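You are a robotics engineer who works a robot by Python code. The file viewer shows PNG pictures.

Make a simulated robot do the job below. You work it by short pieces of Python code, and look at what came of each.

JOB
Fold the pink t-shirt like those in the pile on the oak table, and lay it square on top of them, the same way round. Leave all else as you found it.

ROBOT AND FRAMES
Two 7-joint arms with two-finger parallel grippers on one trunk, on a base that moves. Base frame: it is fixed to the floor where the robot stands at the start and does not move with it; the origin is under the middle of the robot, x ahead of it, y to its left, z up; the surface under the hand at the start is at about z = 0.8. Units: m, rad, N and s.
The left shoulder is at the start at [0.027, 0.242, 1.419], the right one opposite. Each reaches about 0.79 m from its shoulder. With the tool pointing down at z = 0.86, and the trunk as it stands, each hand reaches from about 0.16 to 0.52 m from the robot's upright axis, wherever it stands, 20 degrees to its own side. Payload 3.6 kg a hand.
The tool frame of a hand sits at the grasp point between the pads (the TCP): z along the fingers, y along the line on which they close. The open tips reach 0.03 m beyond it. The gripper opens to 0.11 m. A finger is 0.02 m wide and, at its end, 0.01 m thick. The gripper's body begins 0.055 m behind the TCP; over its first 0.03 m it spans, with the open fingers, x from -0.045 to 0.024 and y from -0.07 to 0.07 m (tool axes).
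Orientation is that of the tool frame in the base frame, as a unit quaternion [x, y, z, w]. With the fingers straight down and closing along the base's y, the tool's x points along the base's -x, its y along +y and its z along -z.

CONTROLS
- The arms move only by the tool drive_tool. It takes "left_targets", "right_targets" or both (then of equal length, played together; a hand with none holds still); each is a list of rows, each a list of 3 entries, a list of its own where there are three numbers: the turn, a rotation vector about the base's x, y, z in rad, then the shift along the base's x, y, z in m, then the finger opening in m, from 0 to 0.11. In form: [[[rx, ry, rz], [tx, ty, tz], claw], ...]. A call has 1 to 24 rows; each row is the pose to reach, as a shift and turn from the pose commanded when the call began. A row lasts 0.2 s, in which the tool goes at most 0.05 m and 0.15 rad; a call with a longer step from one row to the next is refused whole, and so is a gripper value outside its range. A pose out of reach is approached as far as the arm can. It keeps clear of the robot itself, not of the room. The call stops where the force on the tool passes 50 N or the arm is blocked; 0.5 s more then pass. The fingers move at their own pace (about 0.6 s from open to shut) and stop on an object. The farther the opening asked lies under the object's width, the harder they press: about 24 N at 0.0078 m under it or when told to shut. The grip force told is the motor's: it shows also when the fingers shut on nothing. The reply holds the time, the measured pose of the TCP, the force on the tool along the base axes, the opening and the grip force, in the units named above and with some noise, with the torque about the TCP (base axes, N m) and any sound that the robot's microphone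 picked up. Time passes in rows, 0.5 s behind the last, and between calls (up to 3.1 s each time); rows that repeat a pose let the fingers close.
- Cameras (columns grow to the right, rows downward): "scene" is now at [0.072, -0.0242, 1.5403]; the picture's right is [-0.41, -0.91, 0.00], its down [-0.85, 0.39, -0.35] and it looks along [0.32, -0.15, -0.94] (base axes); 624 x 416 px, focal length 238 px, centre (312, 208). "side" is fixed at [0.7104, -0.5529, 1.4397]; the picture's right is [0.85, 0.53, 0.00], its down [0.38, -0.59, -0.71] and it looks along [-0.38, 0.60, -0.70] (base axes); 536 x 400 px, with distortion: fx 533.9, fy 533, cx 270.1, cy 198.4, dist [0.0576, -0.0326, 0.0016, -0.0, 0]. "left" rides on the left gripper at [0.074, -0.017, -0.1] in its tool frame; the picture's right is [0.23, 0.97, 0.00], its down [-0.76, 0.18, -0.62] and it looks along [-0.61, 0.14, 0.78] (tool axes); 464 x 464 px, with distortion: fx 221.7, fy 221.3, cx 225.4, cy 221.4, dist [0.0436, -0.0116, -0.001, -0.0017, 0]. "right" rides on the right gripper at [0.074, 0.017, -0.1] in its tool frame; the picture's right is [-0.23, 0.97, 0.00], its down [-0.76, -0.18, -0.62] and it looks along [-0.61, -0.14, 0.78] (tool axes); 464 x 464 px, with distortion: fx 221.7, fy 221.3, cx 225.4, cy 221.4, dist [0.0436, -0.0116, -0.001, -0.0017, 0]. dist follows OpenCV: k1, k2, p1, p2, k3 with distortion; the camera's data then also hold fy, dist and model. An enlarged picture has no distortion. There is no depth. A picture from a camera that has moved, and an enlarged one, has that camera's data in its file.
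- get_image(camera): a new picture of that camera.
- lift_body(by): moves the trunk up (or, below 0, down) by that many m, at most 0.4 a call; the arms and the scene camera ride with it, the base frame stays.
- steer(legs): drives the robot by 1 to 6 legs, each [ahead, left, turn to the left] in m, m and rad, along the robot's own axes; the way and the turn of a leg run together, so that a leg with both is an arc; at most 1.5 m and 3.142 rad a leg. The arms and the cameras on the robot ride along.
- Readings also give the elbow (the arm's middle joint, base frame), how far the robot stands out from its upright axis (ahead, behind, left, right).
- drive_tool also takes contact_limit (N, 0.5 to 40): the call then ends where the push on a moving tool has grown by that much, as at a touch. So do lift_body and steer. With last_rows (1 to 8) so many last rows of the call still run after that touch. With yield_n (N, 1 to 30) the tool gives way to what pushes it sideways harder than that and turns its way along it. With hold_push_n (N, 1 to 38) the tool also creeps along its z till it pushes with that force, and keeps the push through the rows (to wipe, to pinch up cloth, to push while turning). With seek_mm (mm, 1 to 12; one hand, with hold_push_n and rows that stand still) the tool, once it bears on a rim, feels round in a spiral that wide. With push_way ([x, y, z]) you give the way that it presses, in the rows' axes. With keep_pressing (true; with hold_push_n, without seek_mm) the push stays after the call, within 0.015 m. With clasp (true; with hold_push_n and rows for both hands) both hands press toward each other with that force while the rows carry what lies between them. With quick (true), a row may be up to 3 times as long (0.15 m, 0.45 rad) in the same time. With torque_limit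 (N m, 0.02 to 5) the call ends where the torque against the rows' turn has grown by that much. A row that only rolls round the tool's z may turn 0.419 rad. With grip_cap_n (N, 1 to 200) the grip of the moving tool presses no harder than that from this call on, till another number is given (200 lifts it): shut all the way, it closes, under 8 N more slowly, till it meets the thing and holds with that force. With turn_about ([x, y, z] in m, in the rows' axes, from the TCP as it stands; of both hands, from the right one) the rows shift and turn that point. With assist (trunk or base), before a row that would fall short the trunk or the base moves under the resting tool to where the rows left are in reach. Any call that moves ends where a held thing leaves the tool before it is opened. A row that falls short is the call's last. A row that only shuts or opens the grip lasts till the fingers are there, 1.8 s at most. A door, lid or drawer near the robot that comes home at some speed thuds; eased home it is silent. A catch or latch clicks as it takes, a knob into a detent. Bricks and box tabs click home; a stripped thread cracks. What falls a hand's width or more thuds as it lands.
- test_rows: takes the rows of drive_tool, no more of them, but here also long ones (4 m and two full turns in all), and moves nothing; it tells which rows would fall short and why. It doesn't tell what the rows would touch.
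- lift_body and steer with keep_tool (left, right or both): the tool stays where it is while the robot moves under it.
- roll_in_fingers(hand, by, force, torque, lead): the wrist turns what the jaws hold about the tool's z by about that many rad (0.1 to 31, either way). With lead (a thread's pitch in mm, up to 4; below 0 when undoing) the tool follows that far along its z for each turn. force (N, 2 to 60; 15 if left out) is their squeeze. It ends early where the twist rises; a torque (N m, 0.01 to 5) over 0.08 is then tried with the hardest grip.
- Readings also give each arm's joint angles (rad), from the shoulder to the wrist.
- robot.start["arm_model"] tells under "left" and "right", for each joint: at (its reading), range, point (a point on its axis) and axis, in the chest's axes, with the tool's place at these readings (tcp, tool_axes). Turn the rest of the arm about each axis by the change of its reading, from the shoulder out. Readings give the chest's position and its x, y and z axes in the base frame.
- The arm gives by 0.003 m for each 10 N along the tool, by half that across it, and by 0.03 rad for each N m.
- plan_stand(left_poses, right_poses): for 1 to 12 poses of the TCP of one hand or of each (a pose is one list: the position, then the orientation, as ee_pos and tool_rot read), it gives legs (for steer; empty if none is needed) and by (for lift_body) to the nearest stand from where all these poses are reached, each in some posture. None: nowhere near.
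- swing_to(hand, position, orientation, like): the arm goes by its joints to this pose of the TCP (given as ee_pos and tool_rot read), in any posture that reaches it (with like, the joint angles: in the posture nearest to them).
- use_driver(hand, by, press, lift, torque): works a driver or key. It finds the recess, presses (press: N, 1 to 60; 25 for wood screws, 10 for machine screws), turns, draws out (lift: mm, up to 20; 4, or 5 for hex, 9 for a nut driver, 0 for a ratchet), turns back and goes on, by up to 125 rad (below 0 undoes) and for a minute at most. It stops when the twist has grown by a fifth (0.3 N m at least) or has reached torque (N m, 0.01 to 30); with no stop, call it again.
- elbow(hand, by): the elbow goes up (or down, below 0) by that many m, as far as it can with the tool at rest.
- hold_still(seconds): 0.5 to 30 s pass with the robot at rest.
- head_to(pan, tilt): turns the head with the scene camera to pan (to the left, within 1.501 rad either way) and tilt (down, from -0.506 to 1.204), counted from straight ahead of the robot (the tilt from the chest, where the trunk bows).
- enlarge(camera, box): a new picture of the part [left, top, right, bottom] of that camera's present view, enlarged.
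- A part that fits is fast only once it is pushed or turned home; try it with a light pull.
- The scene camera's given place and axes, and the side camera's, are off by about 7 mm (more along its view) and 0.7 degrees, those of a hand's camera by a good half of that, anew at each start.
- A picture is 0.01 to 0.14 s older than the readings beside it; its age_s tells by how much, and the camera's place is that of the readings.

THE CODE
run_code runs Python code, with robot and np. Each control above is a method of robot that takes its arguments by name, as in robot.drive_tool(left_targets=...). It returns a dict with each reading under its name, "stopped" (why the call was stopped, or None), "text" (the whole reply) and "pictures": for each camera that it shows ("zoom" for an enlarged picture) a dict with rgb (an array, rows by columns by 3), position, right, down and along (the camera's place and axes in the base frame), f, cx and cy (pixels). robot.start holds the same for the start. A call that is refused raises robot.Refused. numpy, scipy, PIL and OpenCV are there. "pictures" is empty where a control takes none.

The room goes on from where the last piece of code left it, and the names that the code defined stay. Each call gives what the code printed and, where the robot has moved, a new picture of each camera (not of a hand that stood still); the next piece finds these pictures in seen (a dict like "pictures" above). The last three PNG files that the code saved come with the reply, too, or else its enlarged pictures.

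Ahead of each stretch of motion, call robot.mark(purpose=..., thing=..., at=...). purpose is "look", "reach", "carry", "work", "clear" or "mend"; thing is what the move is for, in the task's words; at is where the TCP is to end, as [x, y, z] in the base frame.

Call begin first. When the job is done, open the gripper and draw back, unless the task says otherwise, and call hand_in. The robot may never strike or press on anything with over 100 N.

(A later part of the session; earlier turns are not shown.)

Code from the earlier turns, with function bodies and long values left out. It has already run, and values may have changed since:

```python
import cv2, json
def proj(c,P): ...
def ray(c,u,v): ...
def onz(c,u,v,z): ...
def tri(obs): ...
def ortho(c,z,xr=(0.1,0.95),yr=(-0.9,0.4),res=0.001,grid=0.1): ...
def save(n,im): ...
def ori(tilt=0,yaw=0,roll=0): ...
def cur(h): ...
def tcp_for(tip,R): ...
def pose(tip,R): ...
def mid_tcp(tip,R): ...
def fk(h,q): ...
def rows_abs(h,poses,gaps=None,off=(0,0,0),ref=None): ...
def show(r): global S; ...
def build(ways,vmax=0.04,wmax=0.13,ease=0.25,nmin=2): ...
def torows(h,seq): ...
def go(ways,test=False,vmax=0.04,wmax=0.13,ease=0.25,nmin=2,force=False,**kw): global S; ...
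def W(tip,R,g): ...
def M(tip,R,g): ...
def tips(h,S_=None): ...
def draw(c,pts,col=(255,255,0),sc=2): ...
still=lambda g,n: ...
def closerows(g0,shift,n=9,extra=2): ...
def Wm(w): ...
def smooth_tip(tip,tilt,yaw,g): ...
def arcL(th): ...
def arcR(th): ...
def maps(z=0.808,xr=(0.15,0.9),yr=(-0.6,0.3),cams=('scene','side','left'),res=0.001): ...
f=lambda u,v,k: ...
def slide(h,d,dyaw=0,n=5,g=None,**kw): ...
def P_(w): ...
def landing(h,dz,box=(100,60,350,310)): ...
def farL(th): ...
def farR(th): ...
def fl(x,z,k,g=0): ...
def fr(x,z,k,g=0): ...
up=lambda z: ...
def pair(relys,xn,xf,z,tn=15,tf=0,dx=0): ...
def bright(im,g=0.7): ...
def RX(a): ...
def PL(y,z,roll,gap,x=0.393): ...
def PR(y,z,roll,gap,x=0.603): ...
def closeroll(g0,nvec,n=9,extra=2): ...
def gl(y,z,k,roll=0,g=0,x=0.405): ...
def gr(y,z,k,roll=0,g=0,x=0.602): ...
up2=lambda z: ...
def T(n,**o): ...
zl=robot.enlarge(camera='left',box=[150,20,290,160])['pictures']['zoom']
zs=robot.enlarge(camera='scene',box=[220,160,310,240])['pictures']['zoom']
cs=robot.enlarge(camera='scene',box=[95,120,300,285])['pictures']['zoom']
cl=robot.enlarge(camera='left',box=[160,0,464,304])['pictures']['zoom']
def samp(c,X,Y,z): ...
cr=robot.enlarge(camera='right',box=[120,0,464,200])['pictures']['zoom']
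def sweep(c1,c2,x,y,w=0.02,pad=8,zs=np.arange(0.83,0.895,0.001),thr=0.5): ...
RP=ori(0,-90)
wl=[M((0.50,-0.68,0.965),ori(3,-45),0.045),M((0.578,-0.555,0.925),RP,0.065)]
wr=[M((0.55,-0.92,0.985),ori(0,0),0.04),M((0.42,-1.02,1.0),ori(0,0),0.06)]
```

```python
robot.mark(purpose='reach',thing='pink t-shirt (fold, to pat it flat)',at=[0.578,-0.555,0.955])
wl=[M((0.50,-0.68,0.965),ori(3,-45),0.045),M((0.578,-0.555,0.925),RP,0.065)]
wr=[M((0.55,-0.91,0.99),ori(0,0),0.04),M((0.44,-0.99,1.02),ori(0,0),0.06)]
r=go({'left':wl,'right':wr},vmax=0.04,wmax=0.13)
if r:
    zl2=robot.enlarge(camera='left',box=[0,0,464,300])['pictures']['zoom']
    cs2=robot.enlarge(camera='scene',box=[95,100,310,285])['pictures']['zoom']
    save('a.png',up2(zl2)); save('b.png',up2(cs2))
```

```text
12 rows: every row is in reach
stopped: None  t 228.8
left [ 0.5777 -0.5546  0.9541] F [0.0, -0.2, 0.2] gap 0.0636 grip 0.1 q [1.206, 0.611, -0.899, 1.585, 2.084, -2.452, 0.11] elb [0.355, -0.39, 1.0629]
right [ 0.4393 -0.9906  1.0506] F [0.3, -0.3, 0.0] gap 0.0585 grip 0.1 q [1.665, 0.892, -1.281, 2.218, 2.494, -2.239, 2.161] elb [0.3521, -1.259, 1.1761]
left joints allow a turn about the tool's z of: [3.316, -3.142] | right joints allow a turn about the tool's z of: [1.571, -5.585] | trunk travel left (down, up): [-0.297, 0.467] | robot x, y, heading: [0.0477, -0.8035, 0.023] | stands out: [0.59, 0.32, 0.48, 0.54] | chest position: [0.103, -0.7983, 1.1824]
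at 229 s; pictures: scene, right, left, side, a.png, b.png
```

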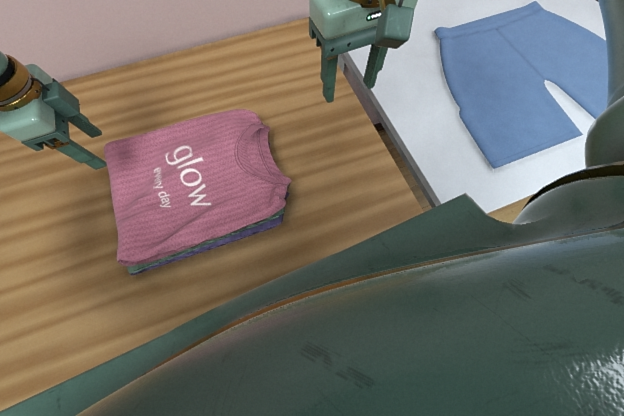

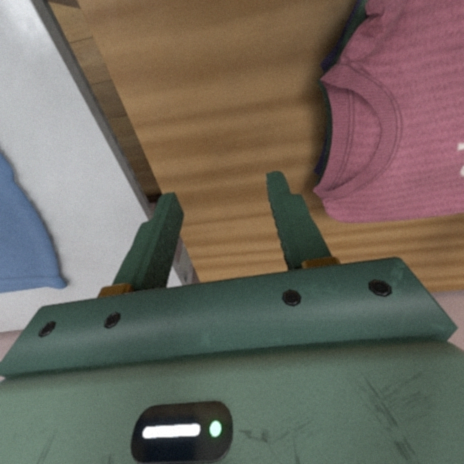

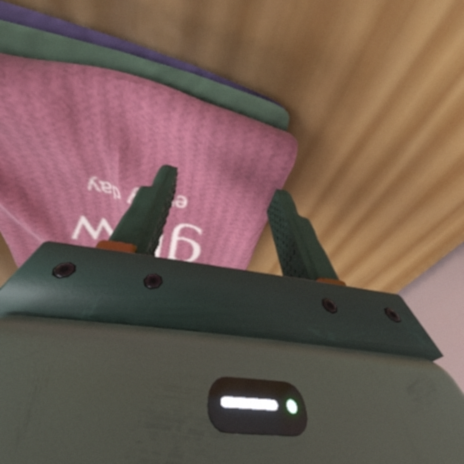

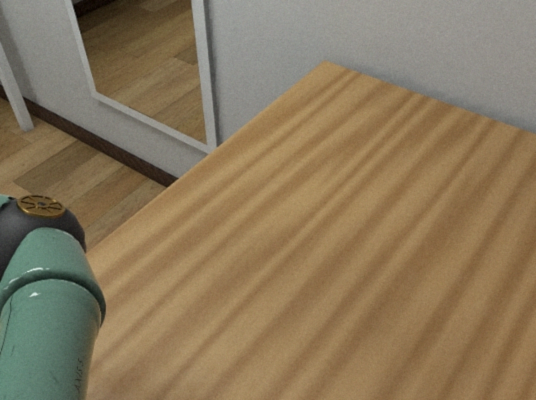

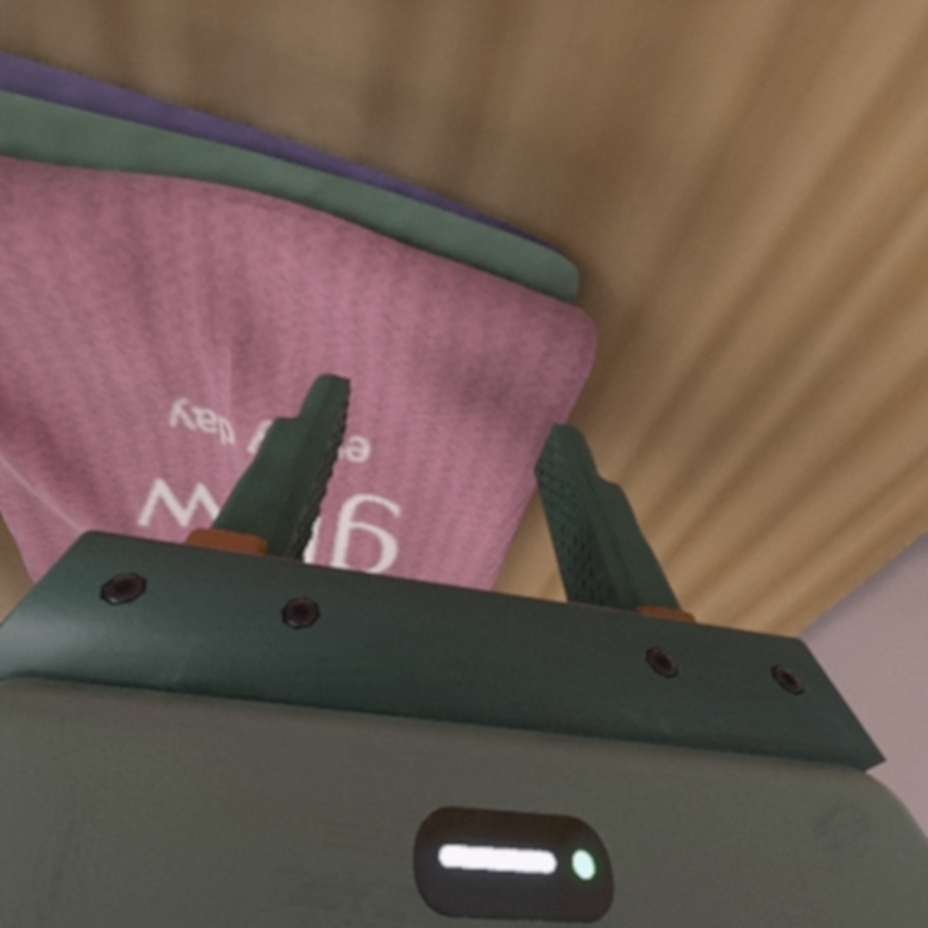

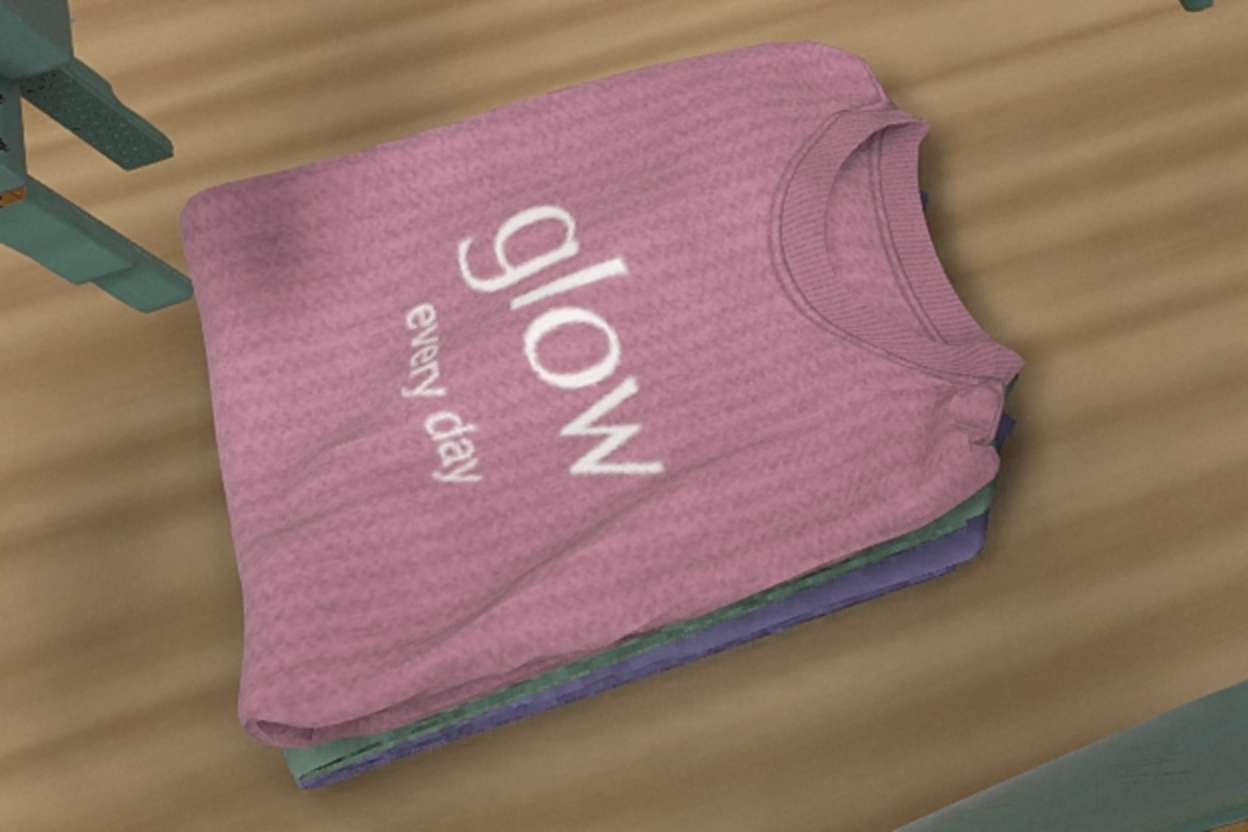

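```python
print(zl2['position'],cs2['position'])
for z in (0.825,0.85,0.865,0.88):
    print(z,'L corner',onz(zl2,592/2,325/2,z).round(3),'S corner',onz(cs2,185/2,203/2,z).round(3))
for u,v in [(20,158),(120,170),(220,185),(320,215),(420,252),(520,287),(580,308)]:
    print('pink edge',onz(zl2,u/2,v/2,0.85).round(3))
for u,v in [(10,92),(200,138),(400,193),(560,250)]:
    print('green edge',onz(zl2,u/2,v/2,0.822).round(3))
for u,v in [(10,55),(200,113),(400,180)]:
    print('purple edge',onz(zl2,u/2,v/2,0.806).round(3))
# silhouette line of the fold seen from the scene camera
for u,v in [(183,240),(205,340),(222,470),(243,600),(240,700)]:
    print('scene fold',[onz(cs2,u/2,v/2,z).round(3).tolist() for z in (0.85,0.865,0.88)])
print('day',sweep(cs2,zl2,0.47,-0.615,w=0.025,pad=12))
for x in (0.48,0.51,0.58,0.61):
    print(x,sweep(cs2,zl2,x,-0.562,w=0.022,pad=8,thr=0.35))
```

```text
[ 0.5609 -0.4807  1.0537] [ 0.1822 -0.8204  1.3016]
0.825 L corner [ 0.646 -0.54   0.825] S corner [ 0.685 -0.501  0.825]
0.85 L corner [ 0.637 -0.533  0.85 ] S corner [ 0.658 -0.518  0.85 ]
0.865 L corner [ 0.631 -0.529  0.865] S corner [ 0.642 -0.528  0.865]
0.88 L corner [ 0.626 -0.526  0.88 ] S corner [ 0.627 -0.538  0.88 ]
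pink edge [ 0.411 -0.525  0.85 ]
pink edge [ 0.446 -0.521  0.85 ]
pink edge [ 0.481 -0.517  0.85 ]
pink edge [ 0.518 -0.518  0.85 ]
pink edge [ 0.558 -0.522  0.85 ]
pink edge [ 0.601 -0.526  0.85 ]
pink edge [ 0.629 -0.528  0.85 ]
green edge [ 0.394 -0.509  0.822]
green edge [ 0.463 -0.507  0.822]
green edge [ 0.545 -0.507  0.822]
green edge [ 0.619 -0.512  0.822]
purple edge [ 0.386 -0.499  0.806]
purple edge [ 0.457 -0.5    0.806]
purple edge [ 0.543 -0.504  0.806]
scene fold [[0.636, -0.515, 0.85], [0.621, -0.525, 0.865], [0.606, -0.535, 0.88]]
scene fold [[0.575, -0.518, 0.85], [0.562, -0.528, 0.865], [0.549, -0.538, 0.88]]
scene fold [[0.503, -0.517, 0.85], [0.492, -0.528, 0.865], [0.482, -0.538, 0.88]]
scene fold [[0.437, -0.518, 0.85], [0.429, -0.528, 0.865], [0.42, -0.539, 0.88]]
scene fold [[0.393, -0.512, 0.85], [0.386, -0.522, 0.865], [0.379, -0.532, 0.88]]
day [(1.0, -0.61, np.float64(0.855), (12, 13)), (2.2, -0.64, np.float64(0.856), (10, 11))]
0.48 [(1.0, -0.38, np.float64(0.839), (9, 8)), (1.4, -0.38, np.float64(0.84), (7, 7))]
0.51 [(1.4, -0.57, np.float64(0.854), (7, 9)), (2.2, -0.57, np.float64(0.853), (9, 10))]
0.58 [(0.0, -0.39, np.float64(0.886), (8, 8)), (1.4, -0.38, np.float64(0.887), (7, 7))]
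0.61 [(3.6, -0.44, np.float64(0.876), (6, 11)), (4.1, -0.45, np.float64(0.875), (7, 12))]
at 229 s; pictures: none, as the robot has not moved
```

```python
robot.mark(purpose='work',thing='pink t-shirt (pat the fold flat)',at=[0.578,-0.548,0.87])
p0,_=cur('left')
rows=[[[0,0,0],[0.001,0.004,-0.018],0.065],[[0,0,0],[0.002,0.007,-0.040],0.065],[[0,0,0],[0.002,0.007,-0.058],0.065]]
r=robot.drive_tool(left_targets=rows); show(r)
r=robot.drive_tool(left_targets=[[[0,0,0],[0,0,-0.005*(i+1)],0.065] for i in range(9)],contact_limit=4); show(r)
print('tip z',np.mean(tips('left'),0))
zl3=robot.enlarge(camera='left',box=[0,0,464,300])['pictures']['zoom']
cs3=robot.enlarge(camera='scene',box=[95,100,310,285])['pictures']['zoom']
save('a.png',up2(zl3)); save('b.png',up2(cs3))
```

```text
stopped: None  t 229.7
left [ 0.5798 -0.5481  0.8966] F [0.0, 0.1, 0.7] gap 0.0636 grip 0.0 q [1.054, 0.574, -0.824, 1.534, 1.855, -2.337, -0.061] elb [0.3388, -0.399, 1.026]
right [ 0.4401 -0.9905  1.0503] F [0.2, -0.1, 0.2] gap 0.0585 grip 0.0 q [1.665, 0.89, -1.281, 2.215, 2.494, -2.239, 2.159] elb [0.3519, -1.259, 1.1748]
left joints allow a turn about the tool's z of: [3.142, -3.142] | trunk travel left (down, up): [-0.297, 0.467] | robot x, y, heading: [0.0477, -0.8035, 0.023] | stands out: [0.6, 0.32, 0.47, 0.54] | chest position: [0.1032, -0.7983, 1.1824]
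stopped: stopped in row 5 (left hand): the force on the tool changed by as much as was asked; the commanded pose now lies on the row's line, as far along as the tool got  t 231.2
left [ 0.5798 -0.5474  0.8815] F [0.2, 0.2, 3.3] gap 0.0636 grip 0.0 q [1.005, 0.55, -0.785, 1.515, 1.785, -2.32, -0.105] elb [0.3338, -0.4048, 1.0141]
right [ 0.4394 -0.9905  1.0504] F [0.1, -0.1, 0.3] gap 0.0585 grip 0.0 q [1.662, 0.89, -1.281, 2.215, 2.491, -2.239, 2.159] elb [0.3519, -1.259, 1.1748]
left joints allow a turn about the tool's z of: [2.967, -3.142] | trunk travel left (down, up): [-0.297, 0.466] | robot x, y, heading: [0.0477, -0.8035, 0.023] | stands out: [0.6, 0.32, 0.46, 0.54] | chest position: [0.1026, -0.7985, 1.1832] | stopped in row 5 (left hand): the force on the tool changed by as much as was asked; the commanded pose now lies on the row's line, as far along as the tool got
tip z [ 0.57979994 -0.54731519  0.85150012]
at 231 s; pictures: scene, left, side, a.png, b.png
```

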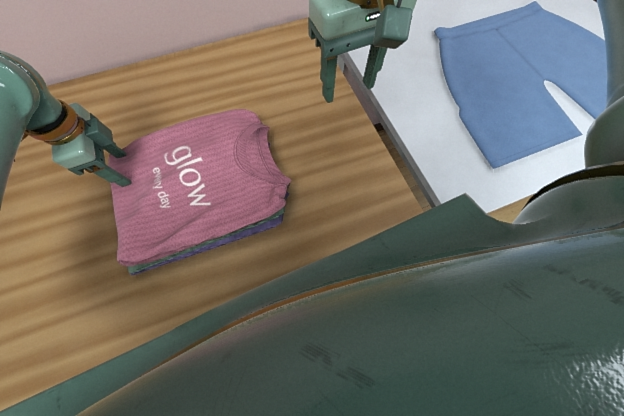

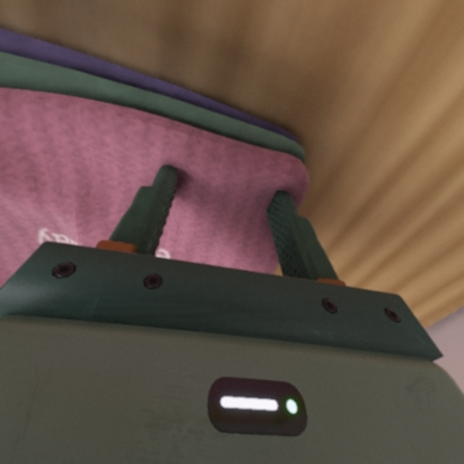

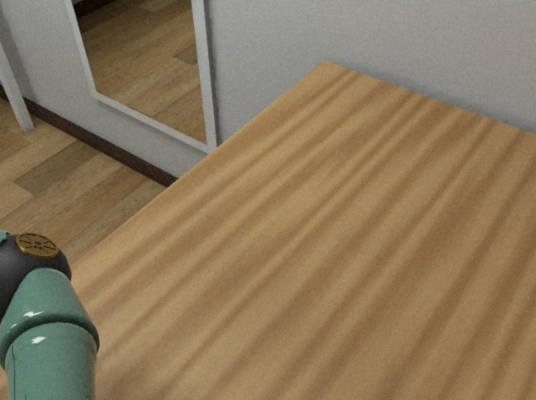

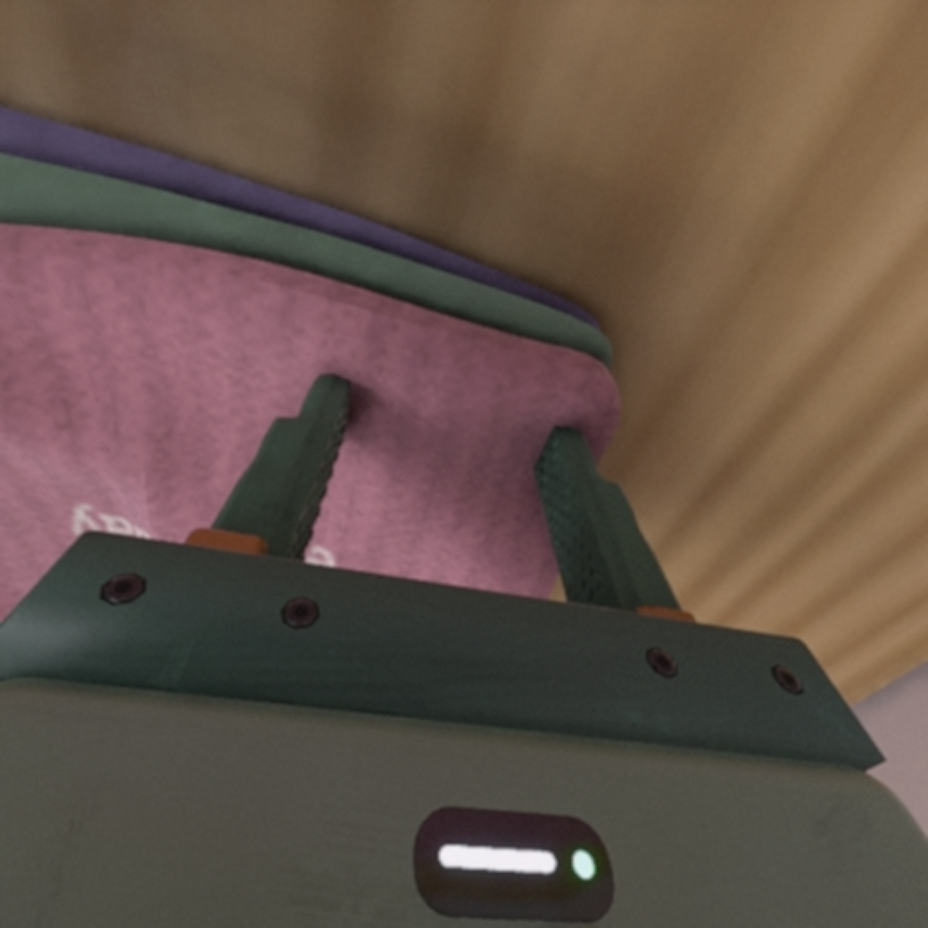

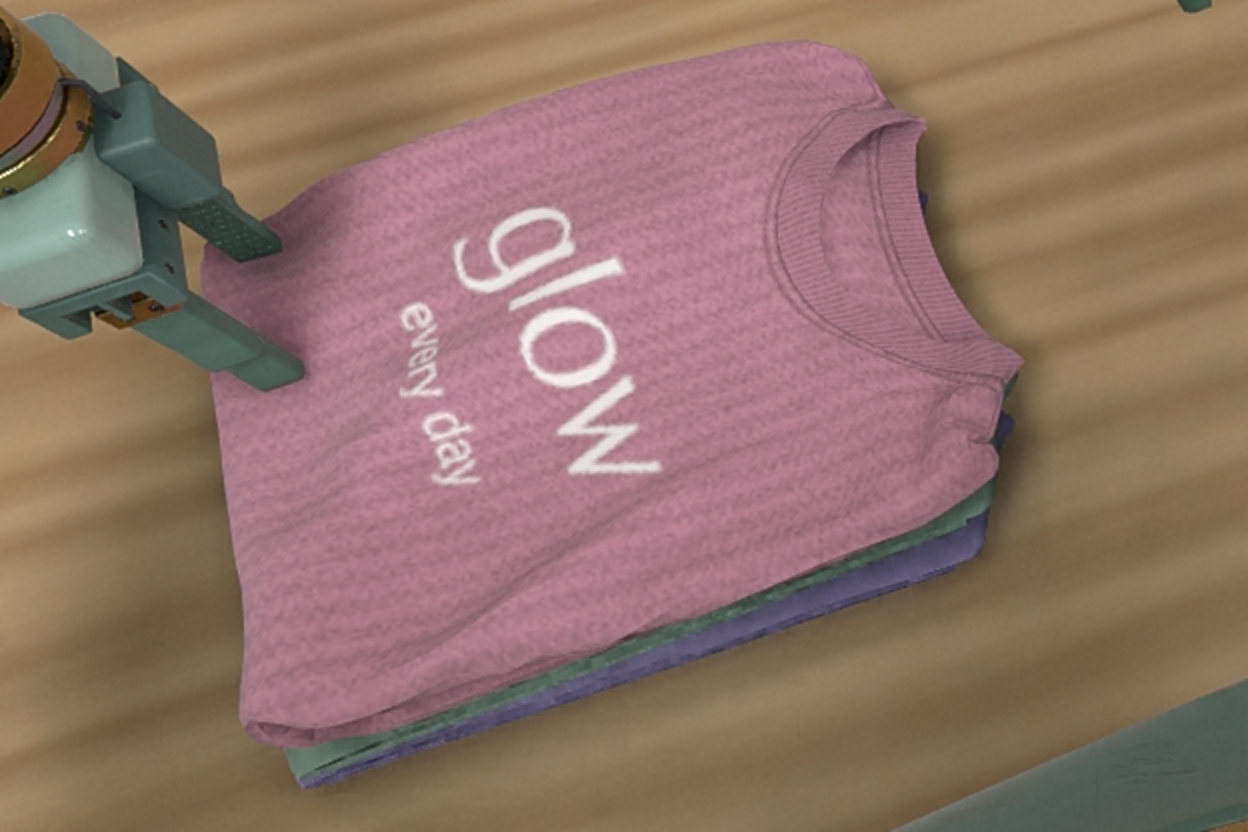

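```python
robot.mark(purpose='work',thing='pink t-shirt (pat the fold flat)',at=[0.42,-0.545,0.93])
r=go({'left':[M((0.578,-0.547,0.89),RP,0.065),M((0.52,-0.546,0.912),RP,0.065),M((0.422,-0.544,0.90),RP,0.065)]},vmax=0.04)
zl4=robot.enlarge(camera='left',box=[0,0,464,300])['pictures']['zoom']
cs4=robot.enlarge(camera='scene',box=[95,100,310,285])['pictures']['zoom']
save('a.png',up2(zl4)); save('b.png',up2(cs4))
```

```text
7 rows: every row is in reach
stopped: None  t 233.2
left [ 0.4215 -0.5446  0.9287] F [-0.1, -0.1, 0.2] gap 0.0636 grip 0.0 q [0.939, 0.958, -0.887, 2.251, 2.087, -2.309, 0.347] elb [0.2631, -0.31, 1.0548]
right [ 0.4403 -0.9906  1.0499] F [0.2, -0.1, 0.3] gap 0.0585 grip 0.1 q [1.658, 0.89, -1.281, 2.213, 2.487, -2.238, 2.157] elb [0.3522, -1.2589, 1.1759]
left joints allow a turn about the tool's z of: [3.665, -2.793] | trunk travel left (down, up): [-0.297, 0.466] | robot x, y, heading: [0.0477, -0.8036, 0.023] | stands out: [0.45, 0.32, 0.56, 0.54] | chest position: [0.1031, -0.7984, 1.1841]
at 233 s; pictures: scene, left, side, a.png, b.png
```

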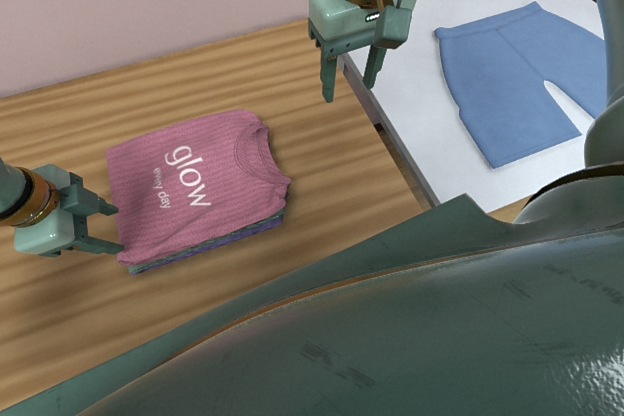

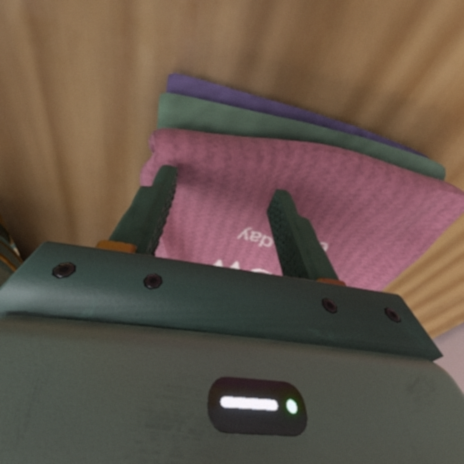

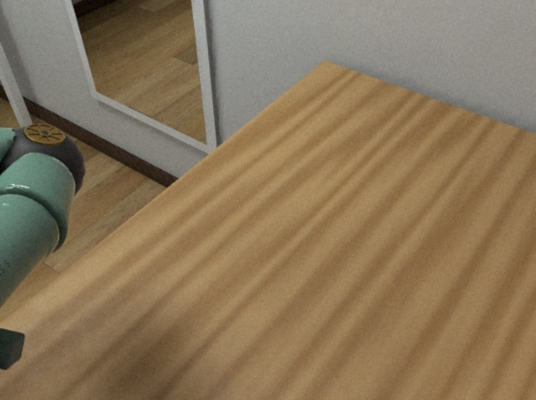

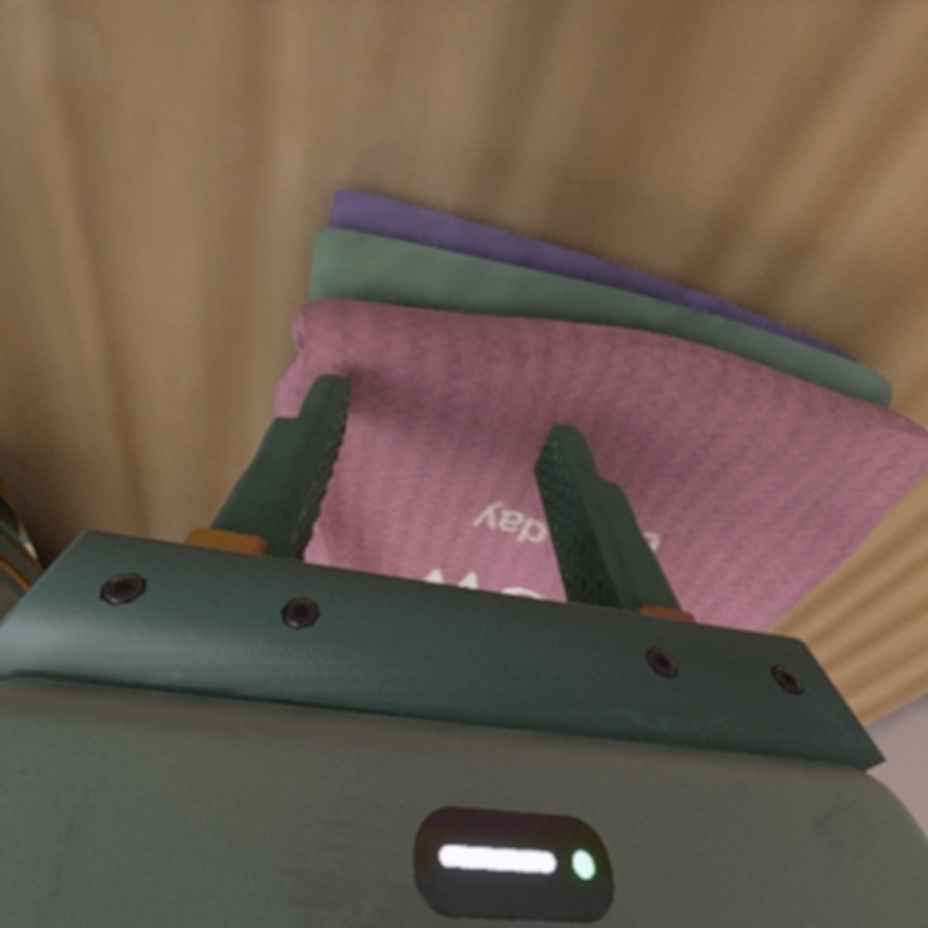

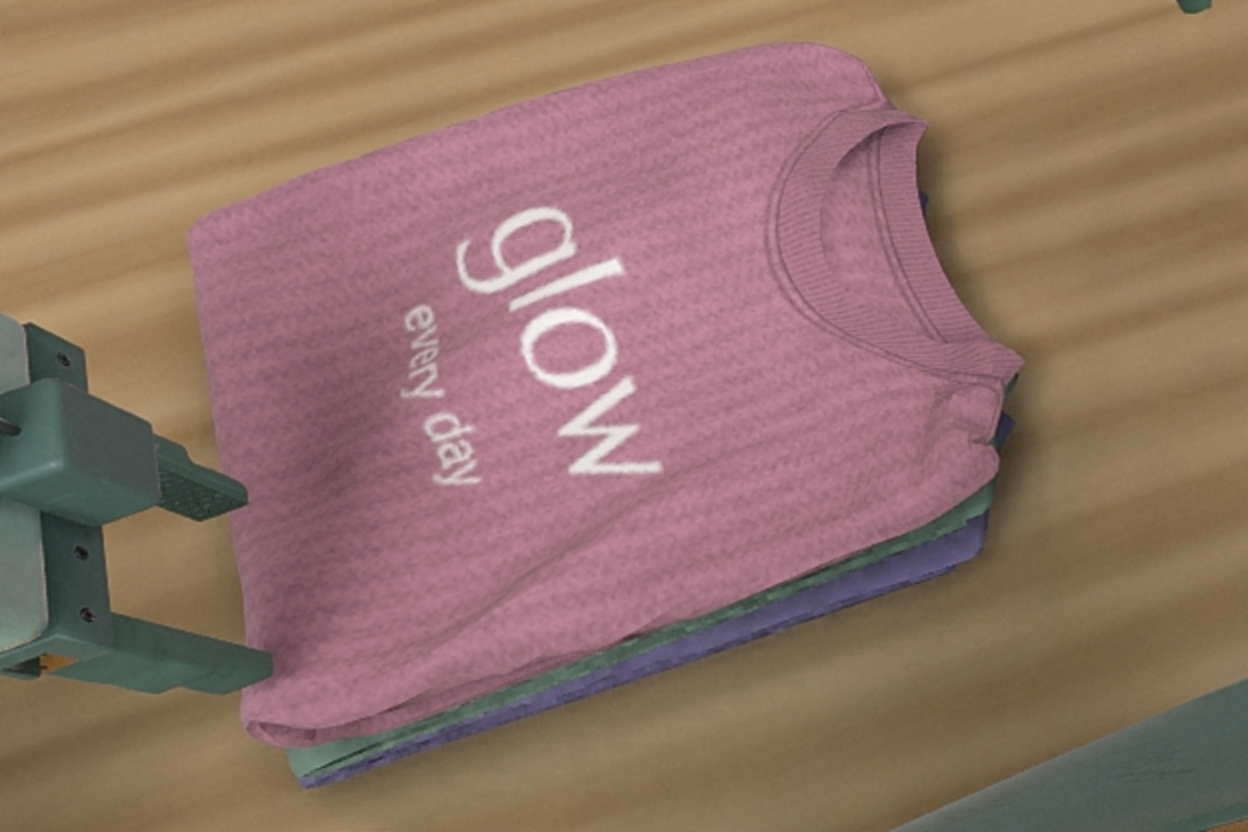

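```python
print('near corner',*tri([(zl4,297/2,325/2),(cs4,245/2,720/2)]))
print('green corner',*tri([(zl4,318/2,233/2),(cs4,299/2,778/2)]))
print('purple corner',*tri([(zl4,336/2,193/2),(cs4,306/2,787/2)]))
for u,v in [(320,298),(420,309),(520,317),(620,328),(720,348),(820,385),(900,413)]:
    print('pink edge',onz(zl4,u/2,v/2,0.85).round(3))
for u,v in [(330,229),(520,268),(720,317),(870,370)]:
    print('green edge',onz(zl4,u/2,v/2,0.822).round(3))
for x in (0.41,0.44,0.47,0.5):
    print(x,sweep(cs4,zl4,x,-0.565,w=0.02,pad=8,thr=0.3))
t=tips('left'); save('a.png',draw(zl4,[x-[0,0,0.035] for x in t]+[x-[0,0,0.05] for x in t]))
```

```text
near corner [ 0.36935419 -0.53141508  0.87993519] [0.0014, 0.0014]
green corner [ 0.36106676 -0.51395006  0.82554546] [0.001, 0.001]
purple corner [ 0.36341895 -0.50237623  0.80430563] [0.0006, 0.0006]
pink edge [ 0.369 -0.531  0.85 ]
pink edge [ 0.406 -0.526  0.85 ]
pink edge [ 0.444 -0.521  0.85 ]
pink edge [ 0.483 -0.516  0.85 ]
pink edge [ 0.525 -0.514  0.85 ]
pink edge [ 0.575 -0.519  0.85 ]
pink edge [ 0.619 -0.523  0.85 ]
green edge [ 0.366 -0.513  0.822]
green edge [ 0.443 -0.509  0.822]
green edge [ 0.536 -0.509  0.822]
green edge [ 0.619 -0.515  0.822]
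0.41 [(3.6, -0.58, np.float64(0.874), (5, 10)), (4.1, -0.56, np.float64(0.875), (4, 9))]
0.44 [(1.0, -0.44, np.float64(0.857), (8, 9)), (1.4, -0.46, np.float64(0.858), (7, 7))]
0.47 [(1.4, -0.44, np.float64(0.853), (7, 9)), (2.2, -0.43, np.float64(0.854), (6, 7))]
0.5 [(3.0, -0.42, np.float64(0.853), (5, 8)), (3.2, -0.45, np.float64(0.852), (5, 9))]
at 233 s; pictures: a.png
```

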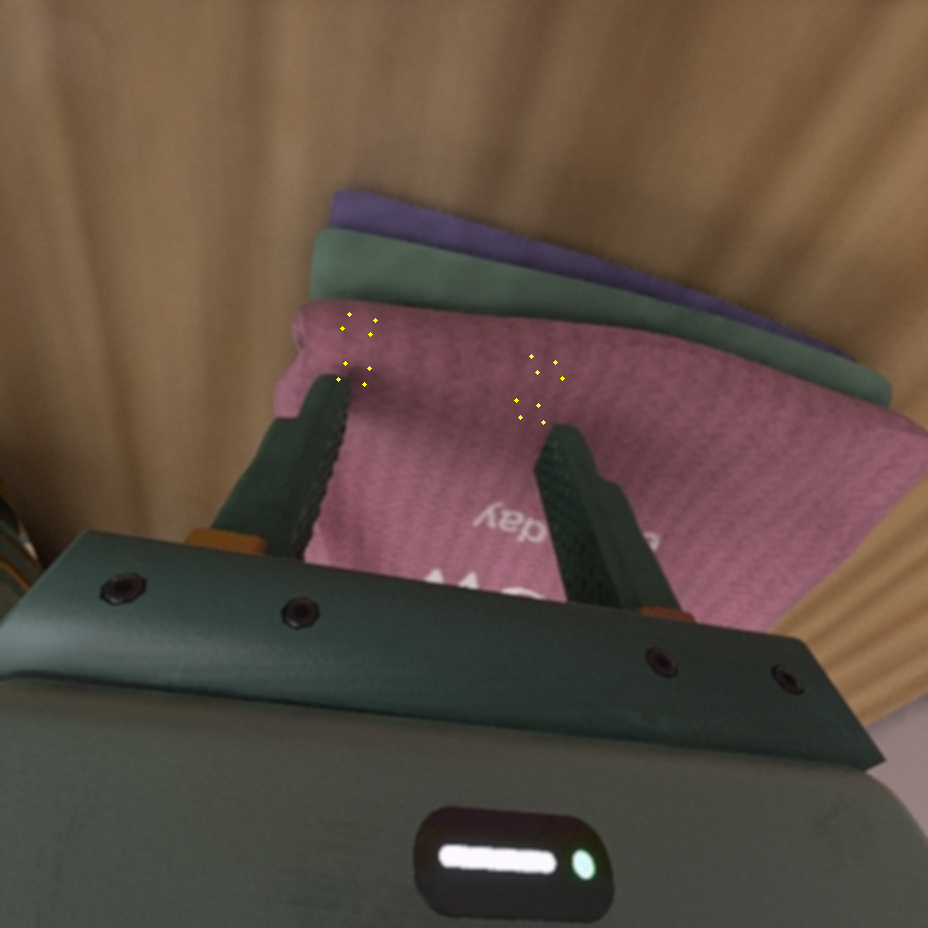

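```python
r=robot.drive_tool(left_targets=[[[0,0,0],[0,0.001,-0.012],0.065],[[0,0,0],[0,0.003,-0.028],0.065],[[0,0,0],[0,0.004,-0.038],0.065]]); show(r)
r=robot.drive_tool(left_targets=[[[0,0,0],[0,0,-0.005*(i+1)],0.065] for i in range(8)],contact_limit=5); show(r)
print('tip z',np.mean(tips('left'),0))
zl5=robot.enlarge(camera='left',box=[0,0,464,300])['pictures']['zoom']
cs5=robot.enlarge(camera='scene',box=[95,100,310,285])['pictures']['zoom']
save('a.png',up2(zl5)); save('b.png',up2(cs5))
```

```text
stopped: None  t 234.2
left [ 0.4215 -0.5402  0.8908] F [0.2, -0.2, 0.9] gap 0.0636 grip 0.2 q [0.803, 0.939, -0.853, 2.21, 1.92, -2.236, 0.232] elb [0.2471, -0.3137, 1.032]
right [ 0.44   -0.9905  1.0502] F [0.2, 0.0, 0.3] gap 0.0585 grip 0.0 q [1.658, 0.89, -1.281, 2.213, 2.487, -2.238, 2.157] elb [0.3522, -1.2589, 1.1759]
left joints allow a turn about the tool's z of: [3.491, -2.793] | trunk travel left (down, up): [-0.297, 0.466] | robot x, y, heading: [0.0477, -0.8035, 0.023] | stands out: [0.45, 0.32, 0.55, 0.54] | chest position: [0.1027, -0.7983, 1.1842]
stopped: stopped in row 5 (left hand): the force on the tool changed by as much as was asked; the commanded pose now lies on the row's line, as far along as the tool got  t 235.7
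left [ 0.4216 -0.5405  0.8795] F [0.3, 0.4, 3.5] gap 0.0636 grip 0.1 q [0.773, 0.93, -0.852, 2.192, 1.874, -2.211, 0.199] elb [0.244, -0.3159, 1.0261]
right [ 0.4396 -0.9905  1.0504] F [-0.3, -0.2, 0.0] gap 0.0585 grip 0.0 q [1.658, 0.89, -1.281, 2.213, 2.489, -2.239, 2.157] elb [0.3522, -1.2589, 1.1759]
left joints allow a turn about the tool's z of: [3.491, -2.793] | trunk travel left (down, up): [-0.297, 0.466] | robot x, y, heading: [0.0477, -0.8035, 0.023] | stands out: [0.45, 0.32, 0.55, 0.54] | chest position: [0.1022, -0.7986, 1.1841] | stopped in row 5 (left hand): the force on the tool changed by as much as was asked; the commanded pose now lies on the row's line, as far along as the tool got
tip z [ 0.42147264 -0.54054225  0.8495003 ]
at 236 s; pictures: scene, left, side, a.png, b.png
```

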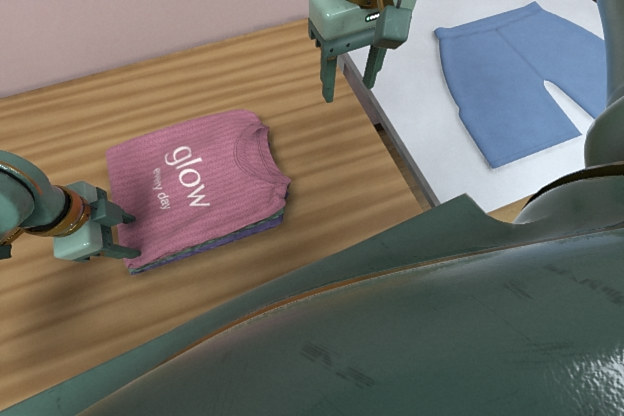

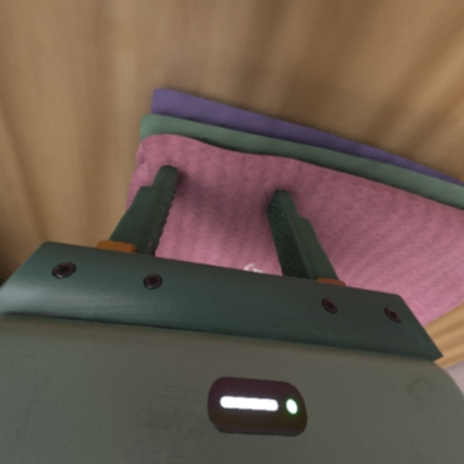

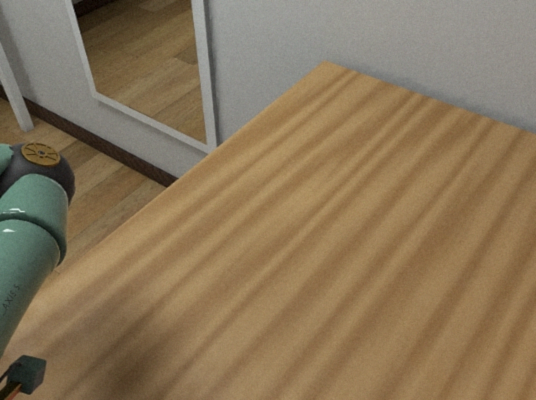

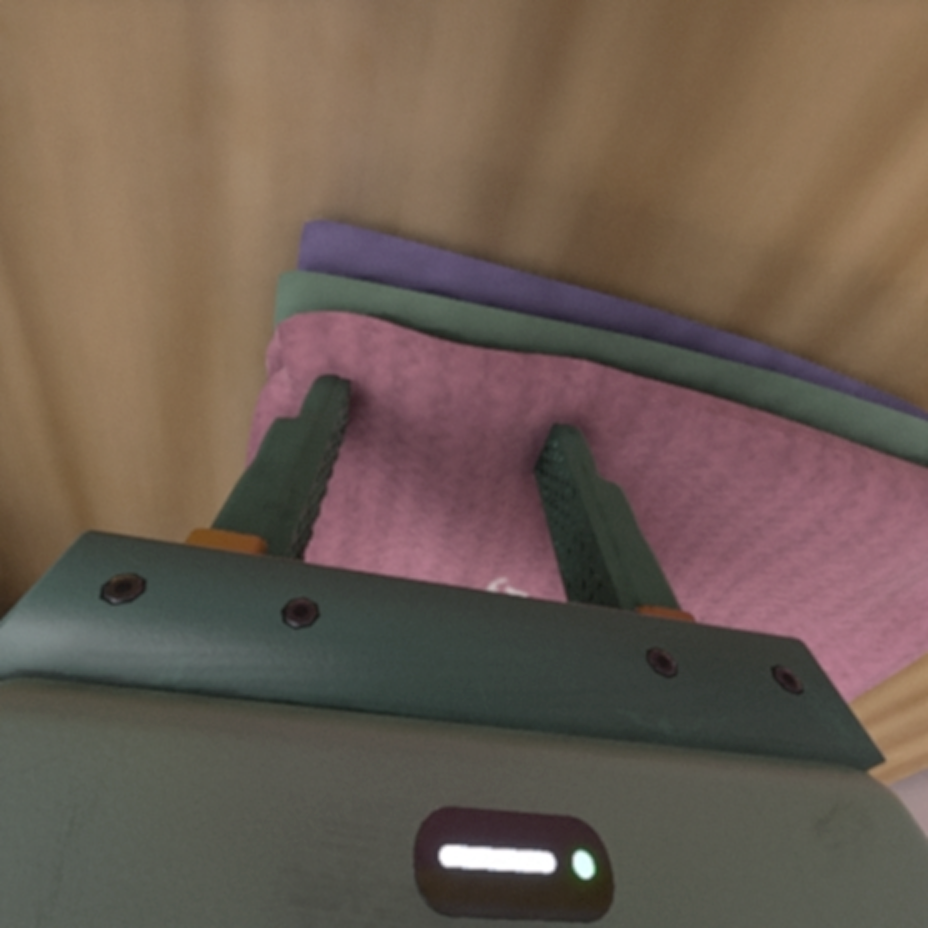

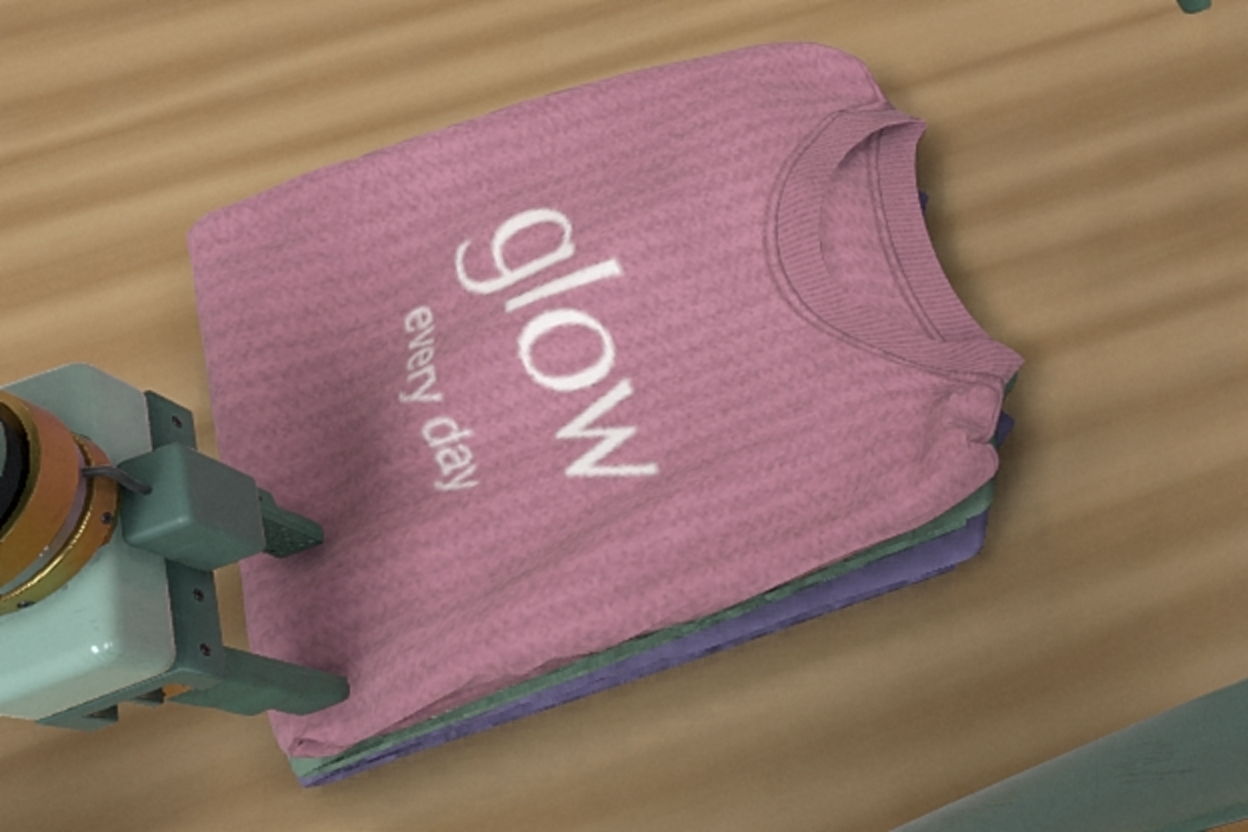

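```python
robot.mark(purpose='clear',thing='pink t-shirt',at=[0.42,-0.38,1.02])
r=go({'left':[M((0.4215,-0.54,0.89),RP,0.065),M((0.421,-0.50,0.94),RP,0.07),M((0.42,-0.38,0.99),RP,0.08)]},vmax=0.04)
zl6=robot.enlarge(camera='left',box=[60,60,460,300])['pictures']['zoom']
cs6=robot.enlarge(camera='scene',box=[95,100,310,285])['pictures']['zoom']
save('a.png',up2(zl6)); save('b.png',up2(cs6)); save('c.png',ortho(cs6,0.855,xr=(0.28,0.72),yr=(-0.95,-0.42),res=0.0007,grid=0.05))
```

```text
7 rows: every row is in reach
stopped: None  t 237.5
left [ 0.4202 -0.3794  1.0197] F [-0.1, -0.1, 0.2] gap 0.0788 grip 0.0 q [0.92, 1.429, -0.609, 2.086, 2.342, -2.197, -0.222] elb [0.167, -0.248, 1.1549]
right [ 0.4399 -0.9903  1.0503] F [0.4, -0.3, 0.2] gap 0.0585 grip 0.1 q [1.656, 0.89, -1.281, 2.213, 2.487, -2.238, 2.157] elb [0.3522, -1.2589, 1.1759]
left joints allow a turn about the tool's z of: [3.142, -3.142] | trunk travel left (down, up): [-0.297, 0.466] | robot x, y, heading: [0.0477, -0.8036, 0.023] | stands out: [0.45, 0.32, 0.62, 0.54] | chest position: [0.1025, -0.7983, 1.1844]
at 237 s; pictures: scene, left, side, a.png, b.png, c.png
```

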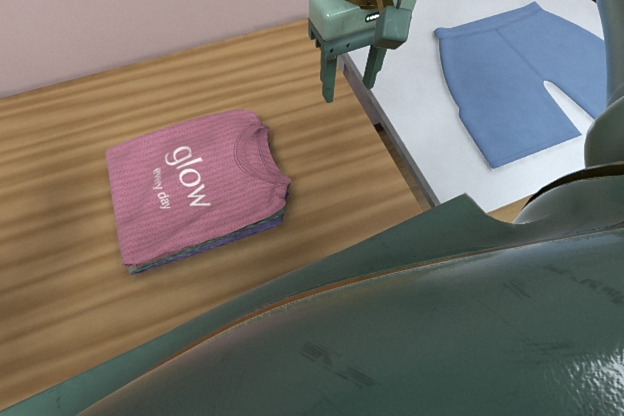

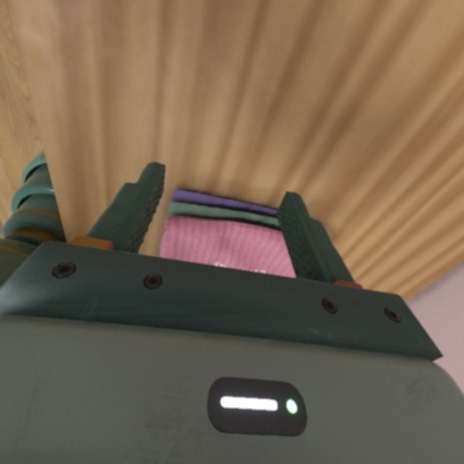

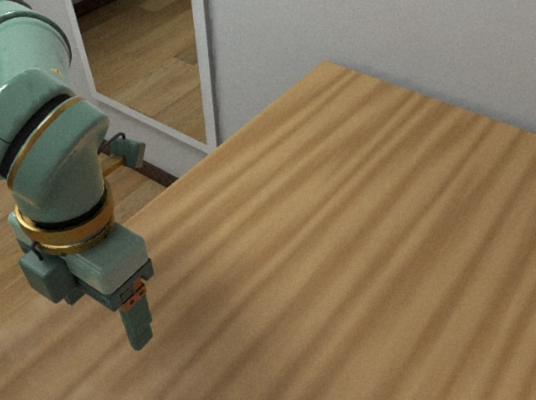

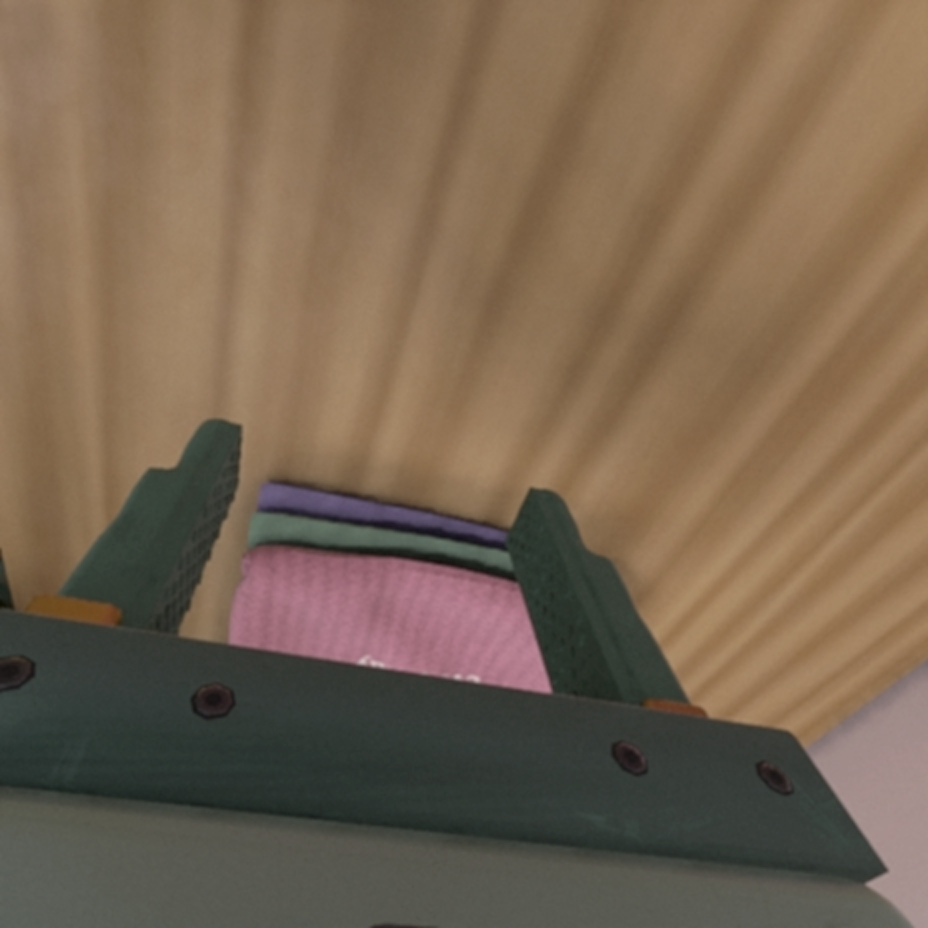

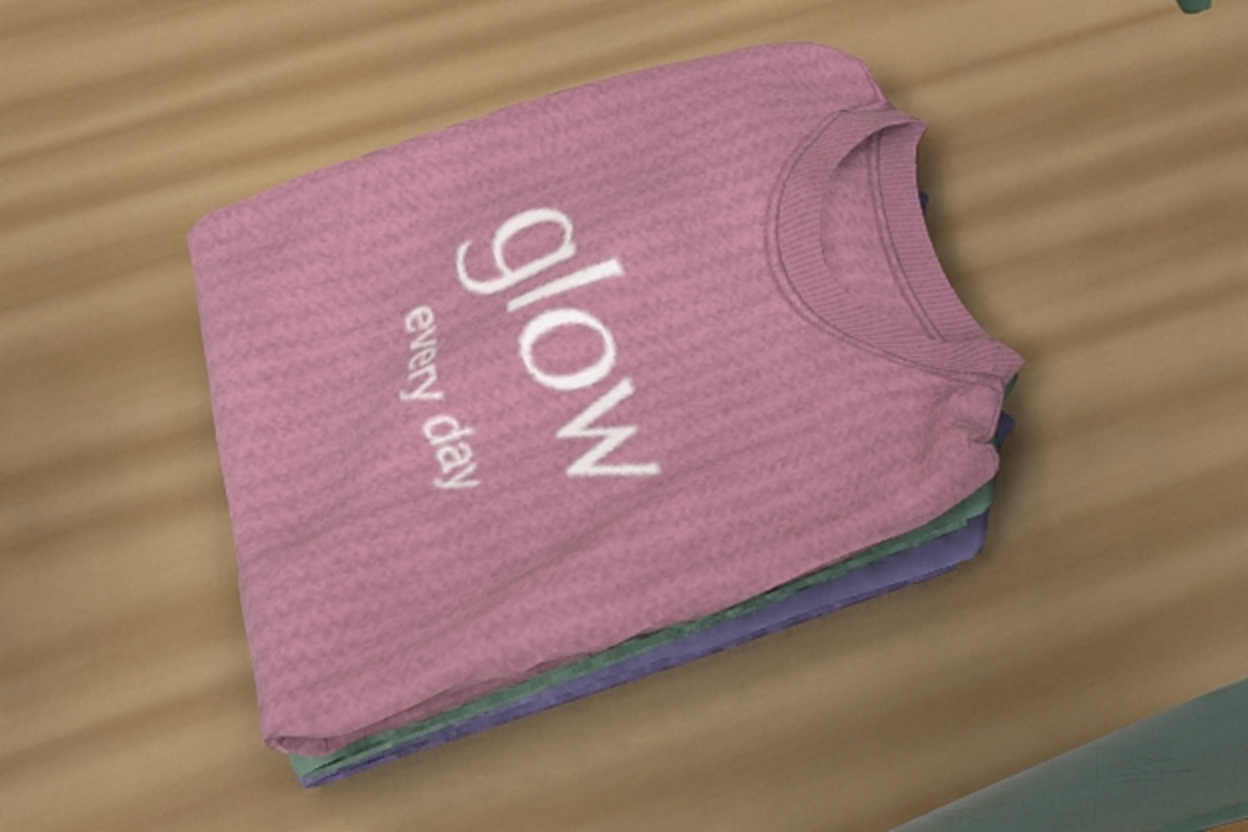

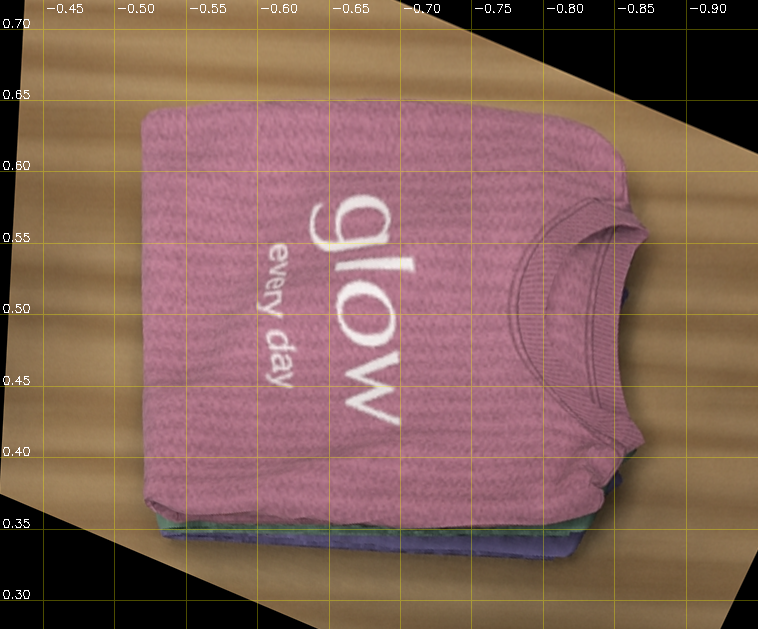

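Request:
hand_in()

```text
Handed in.
```

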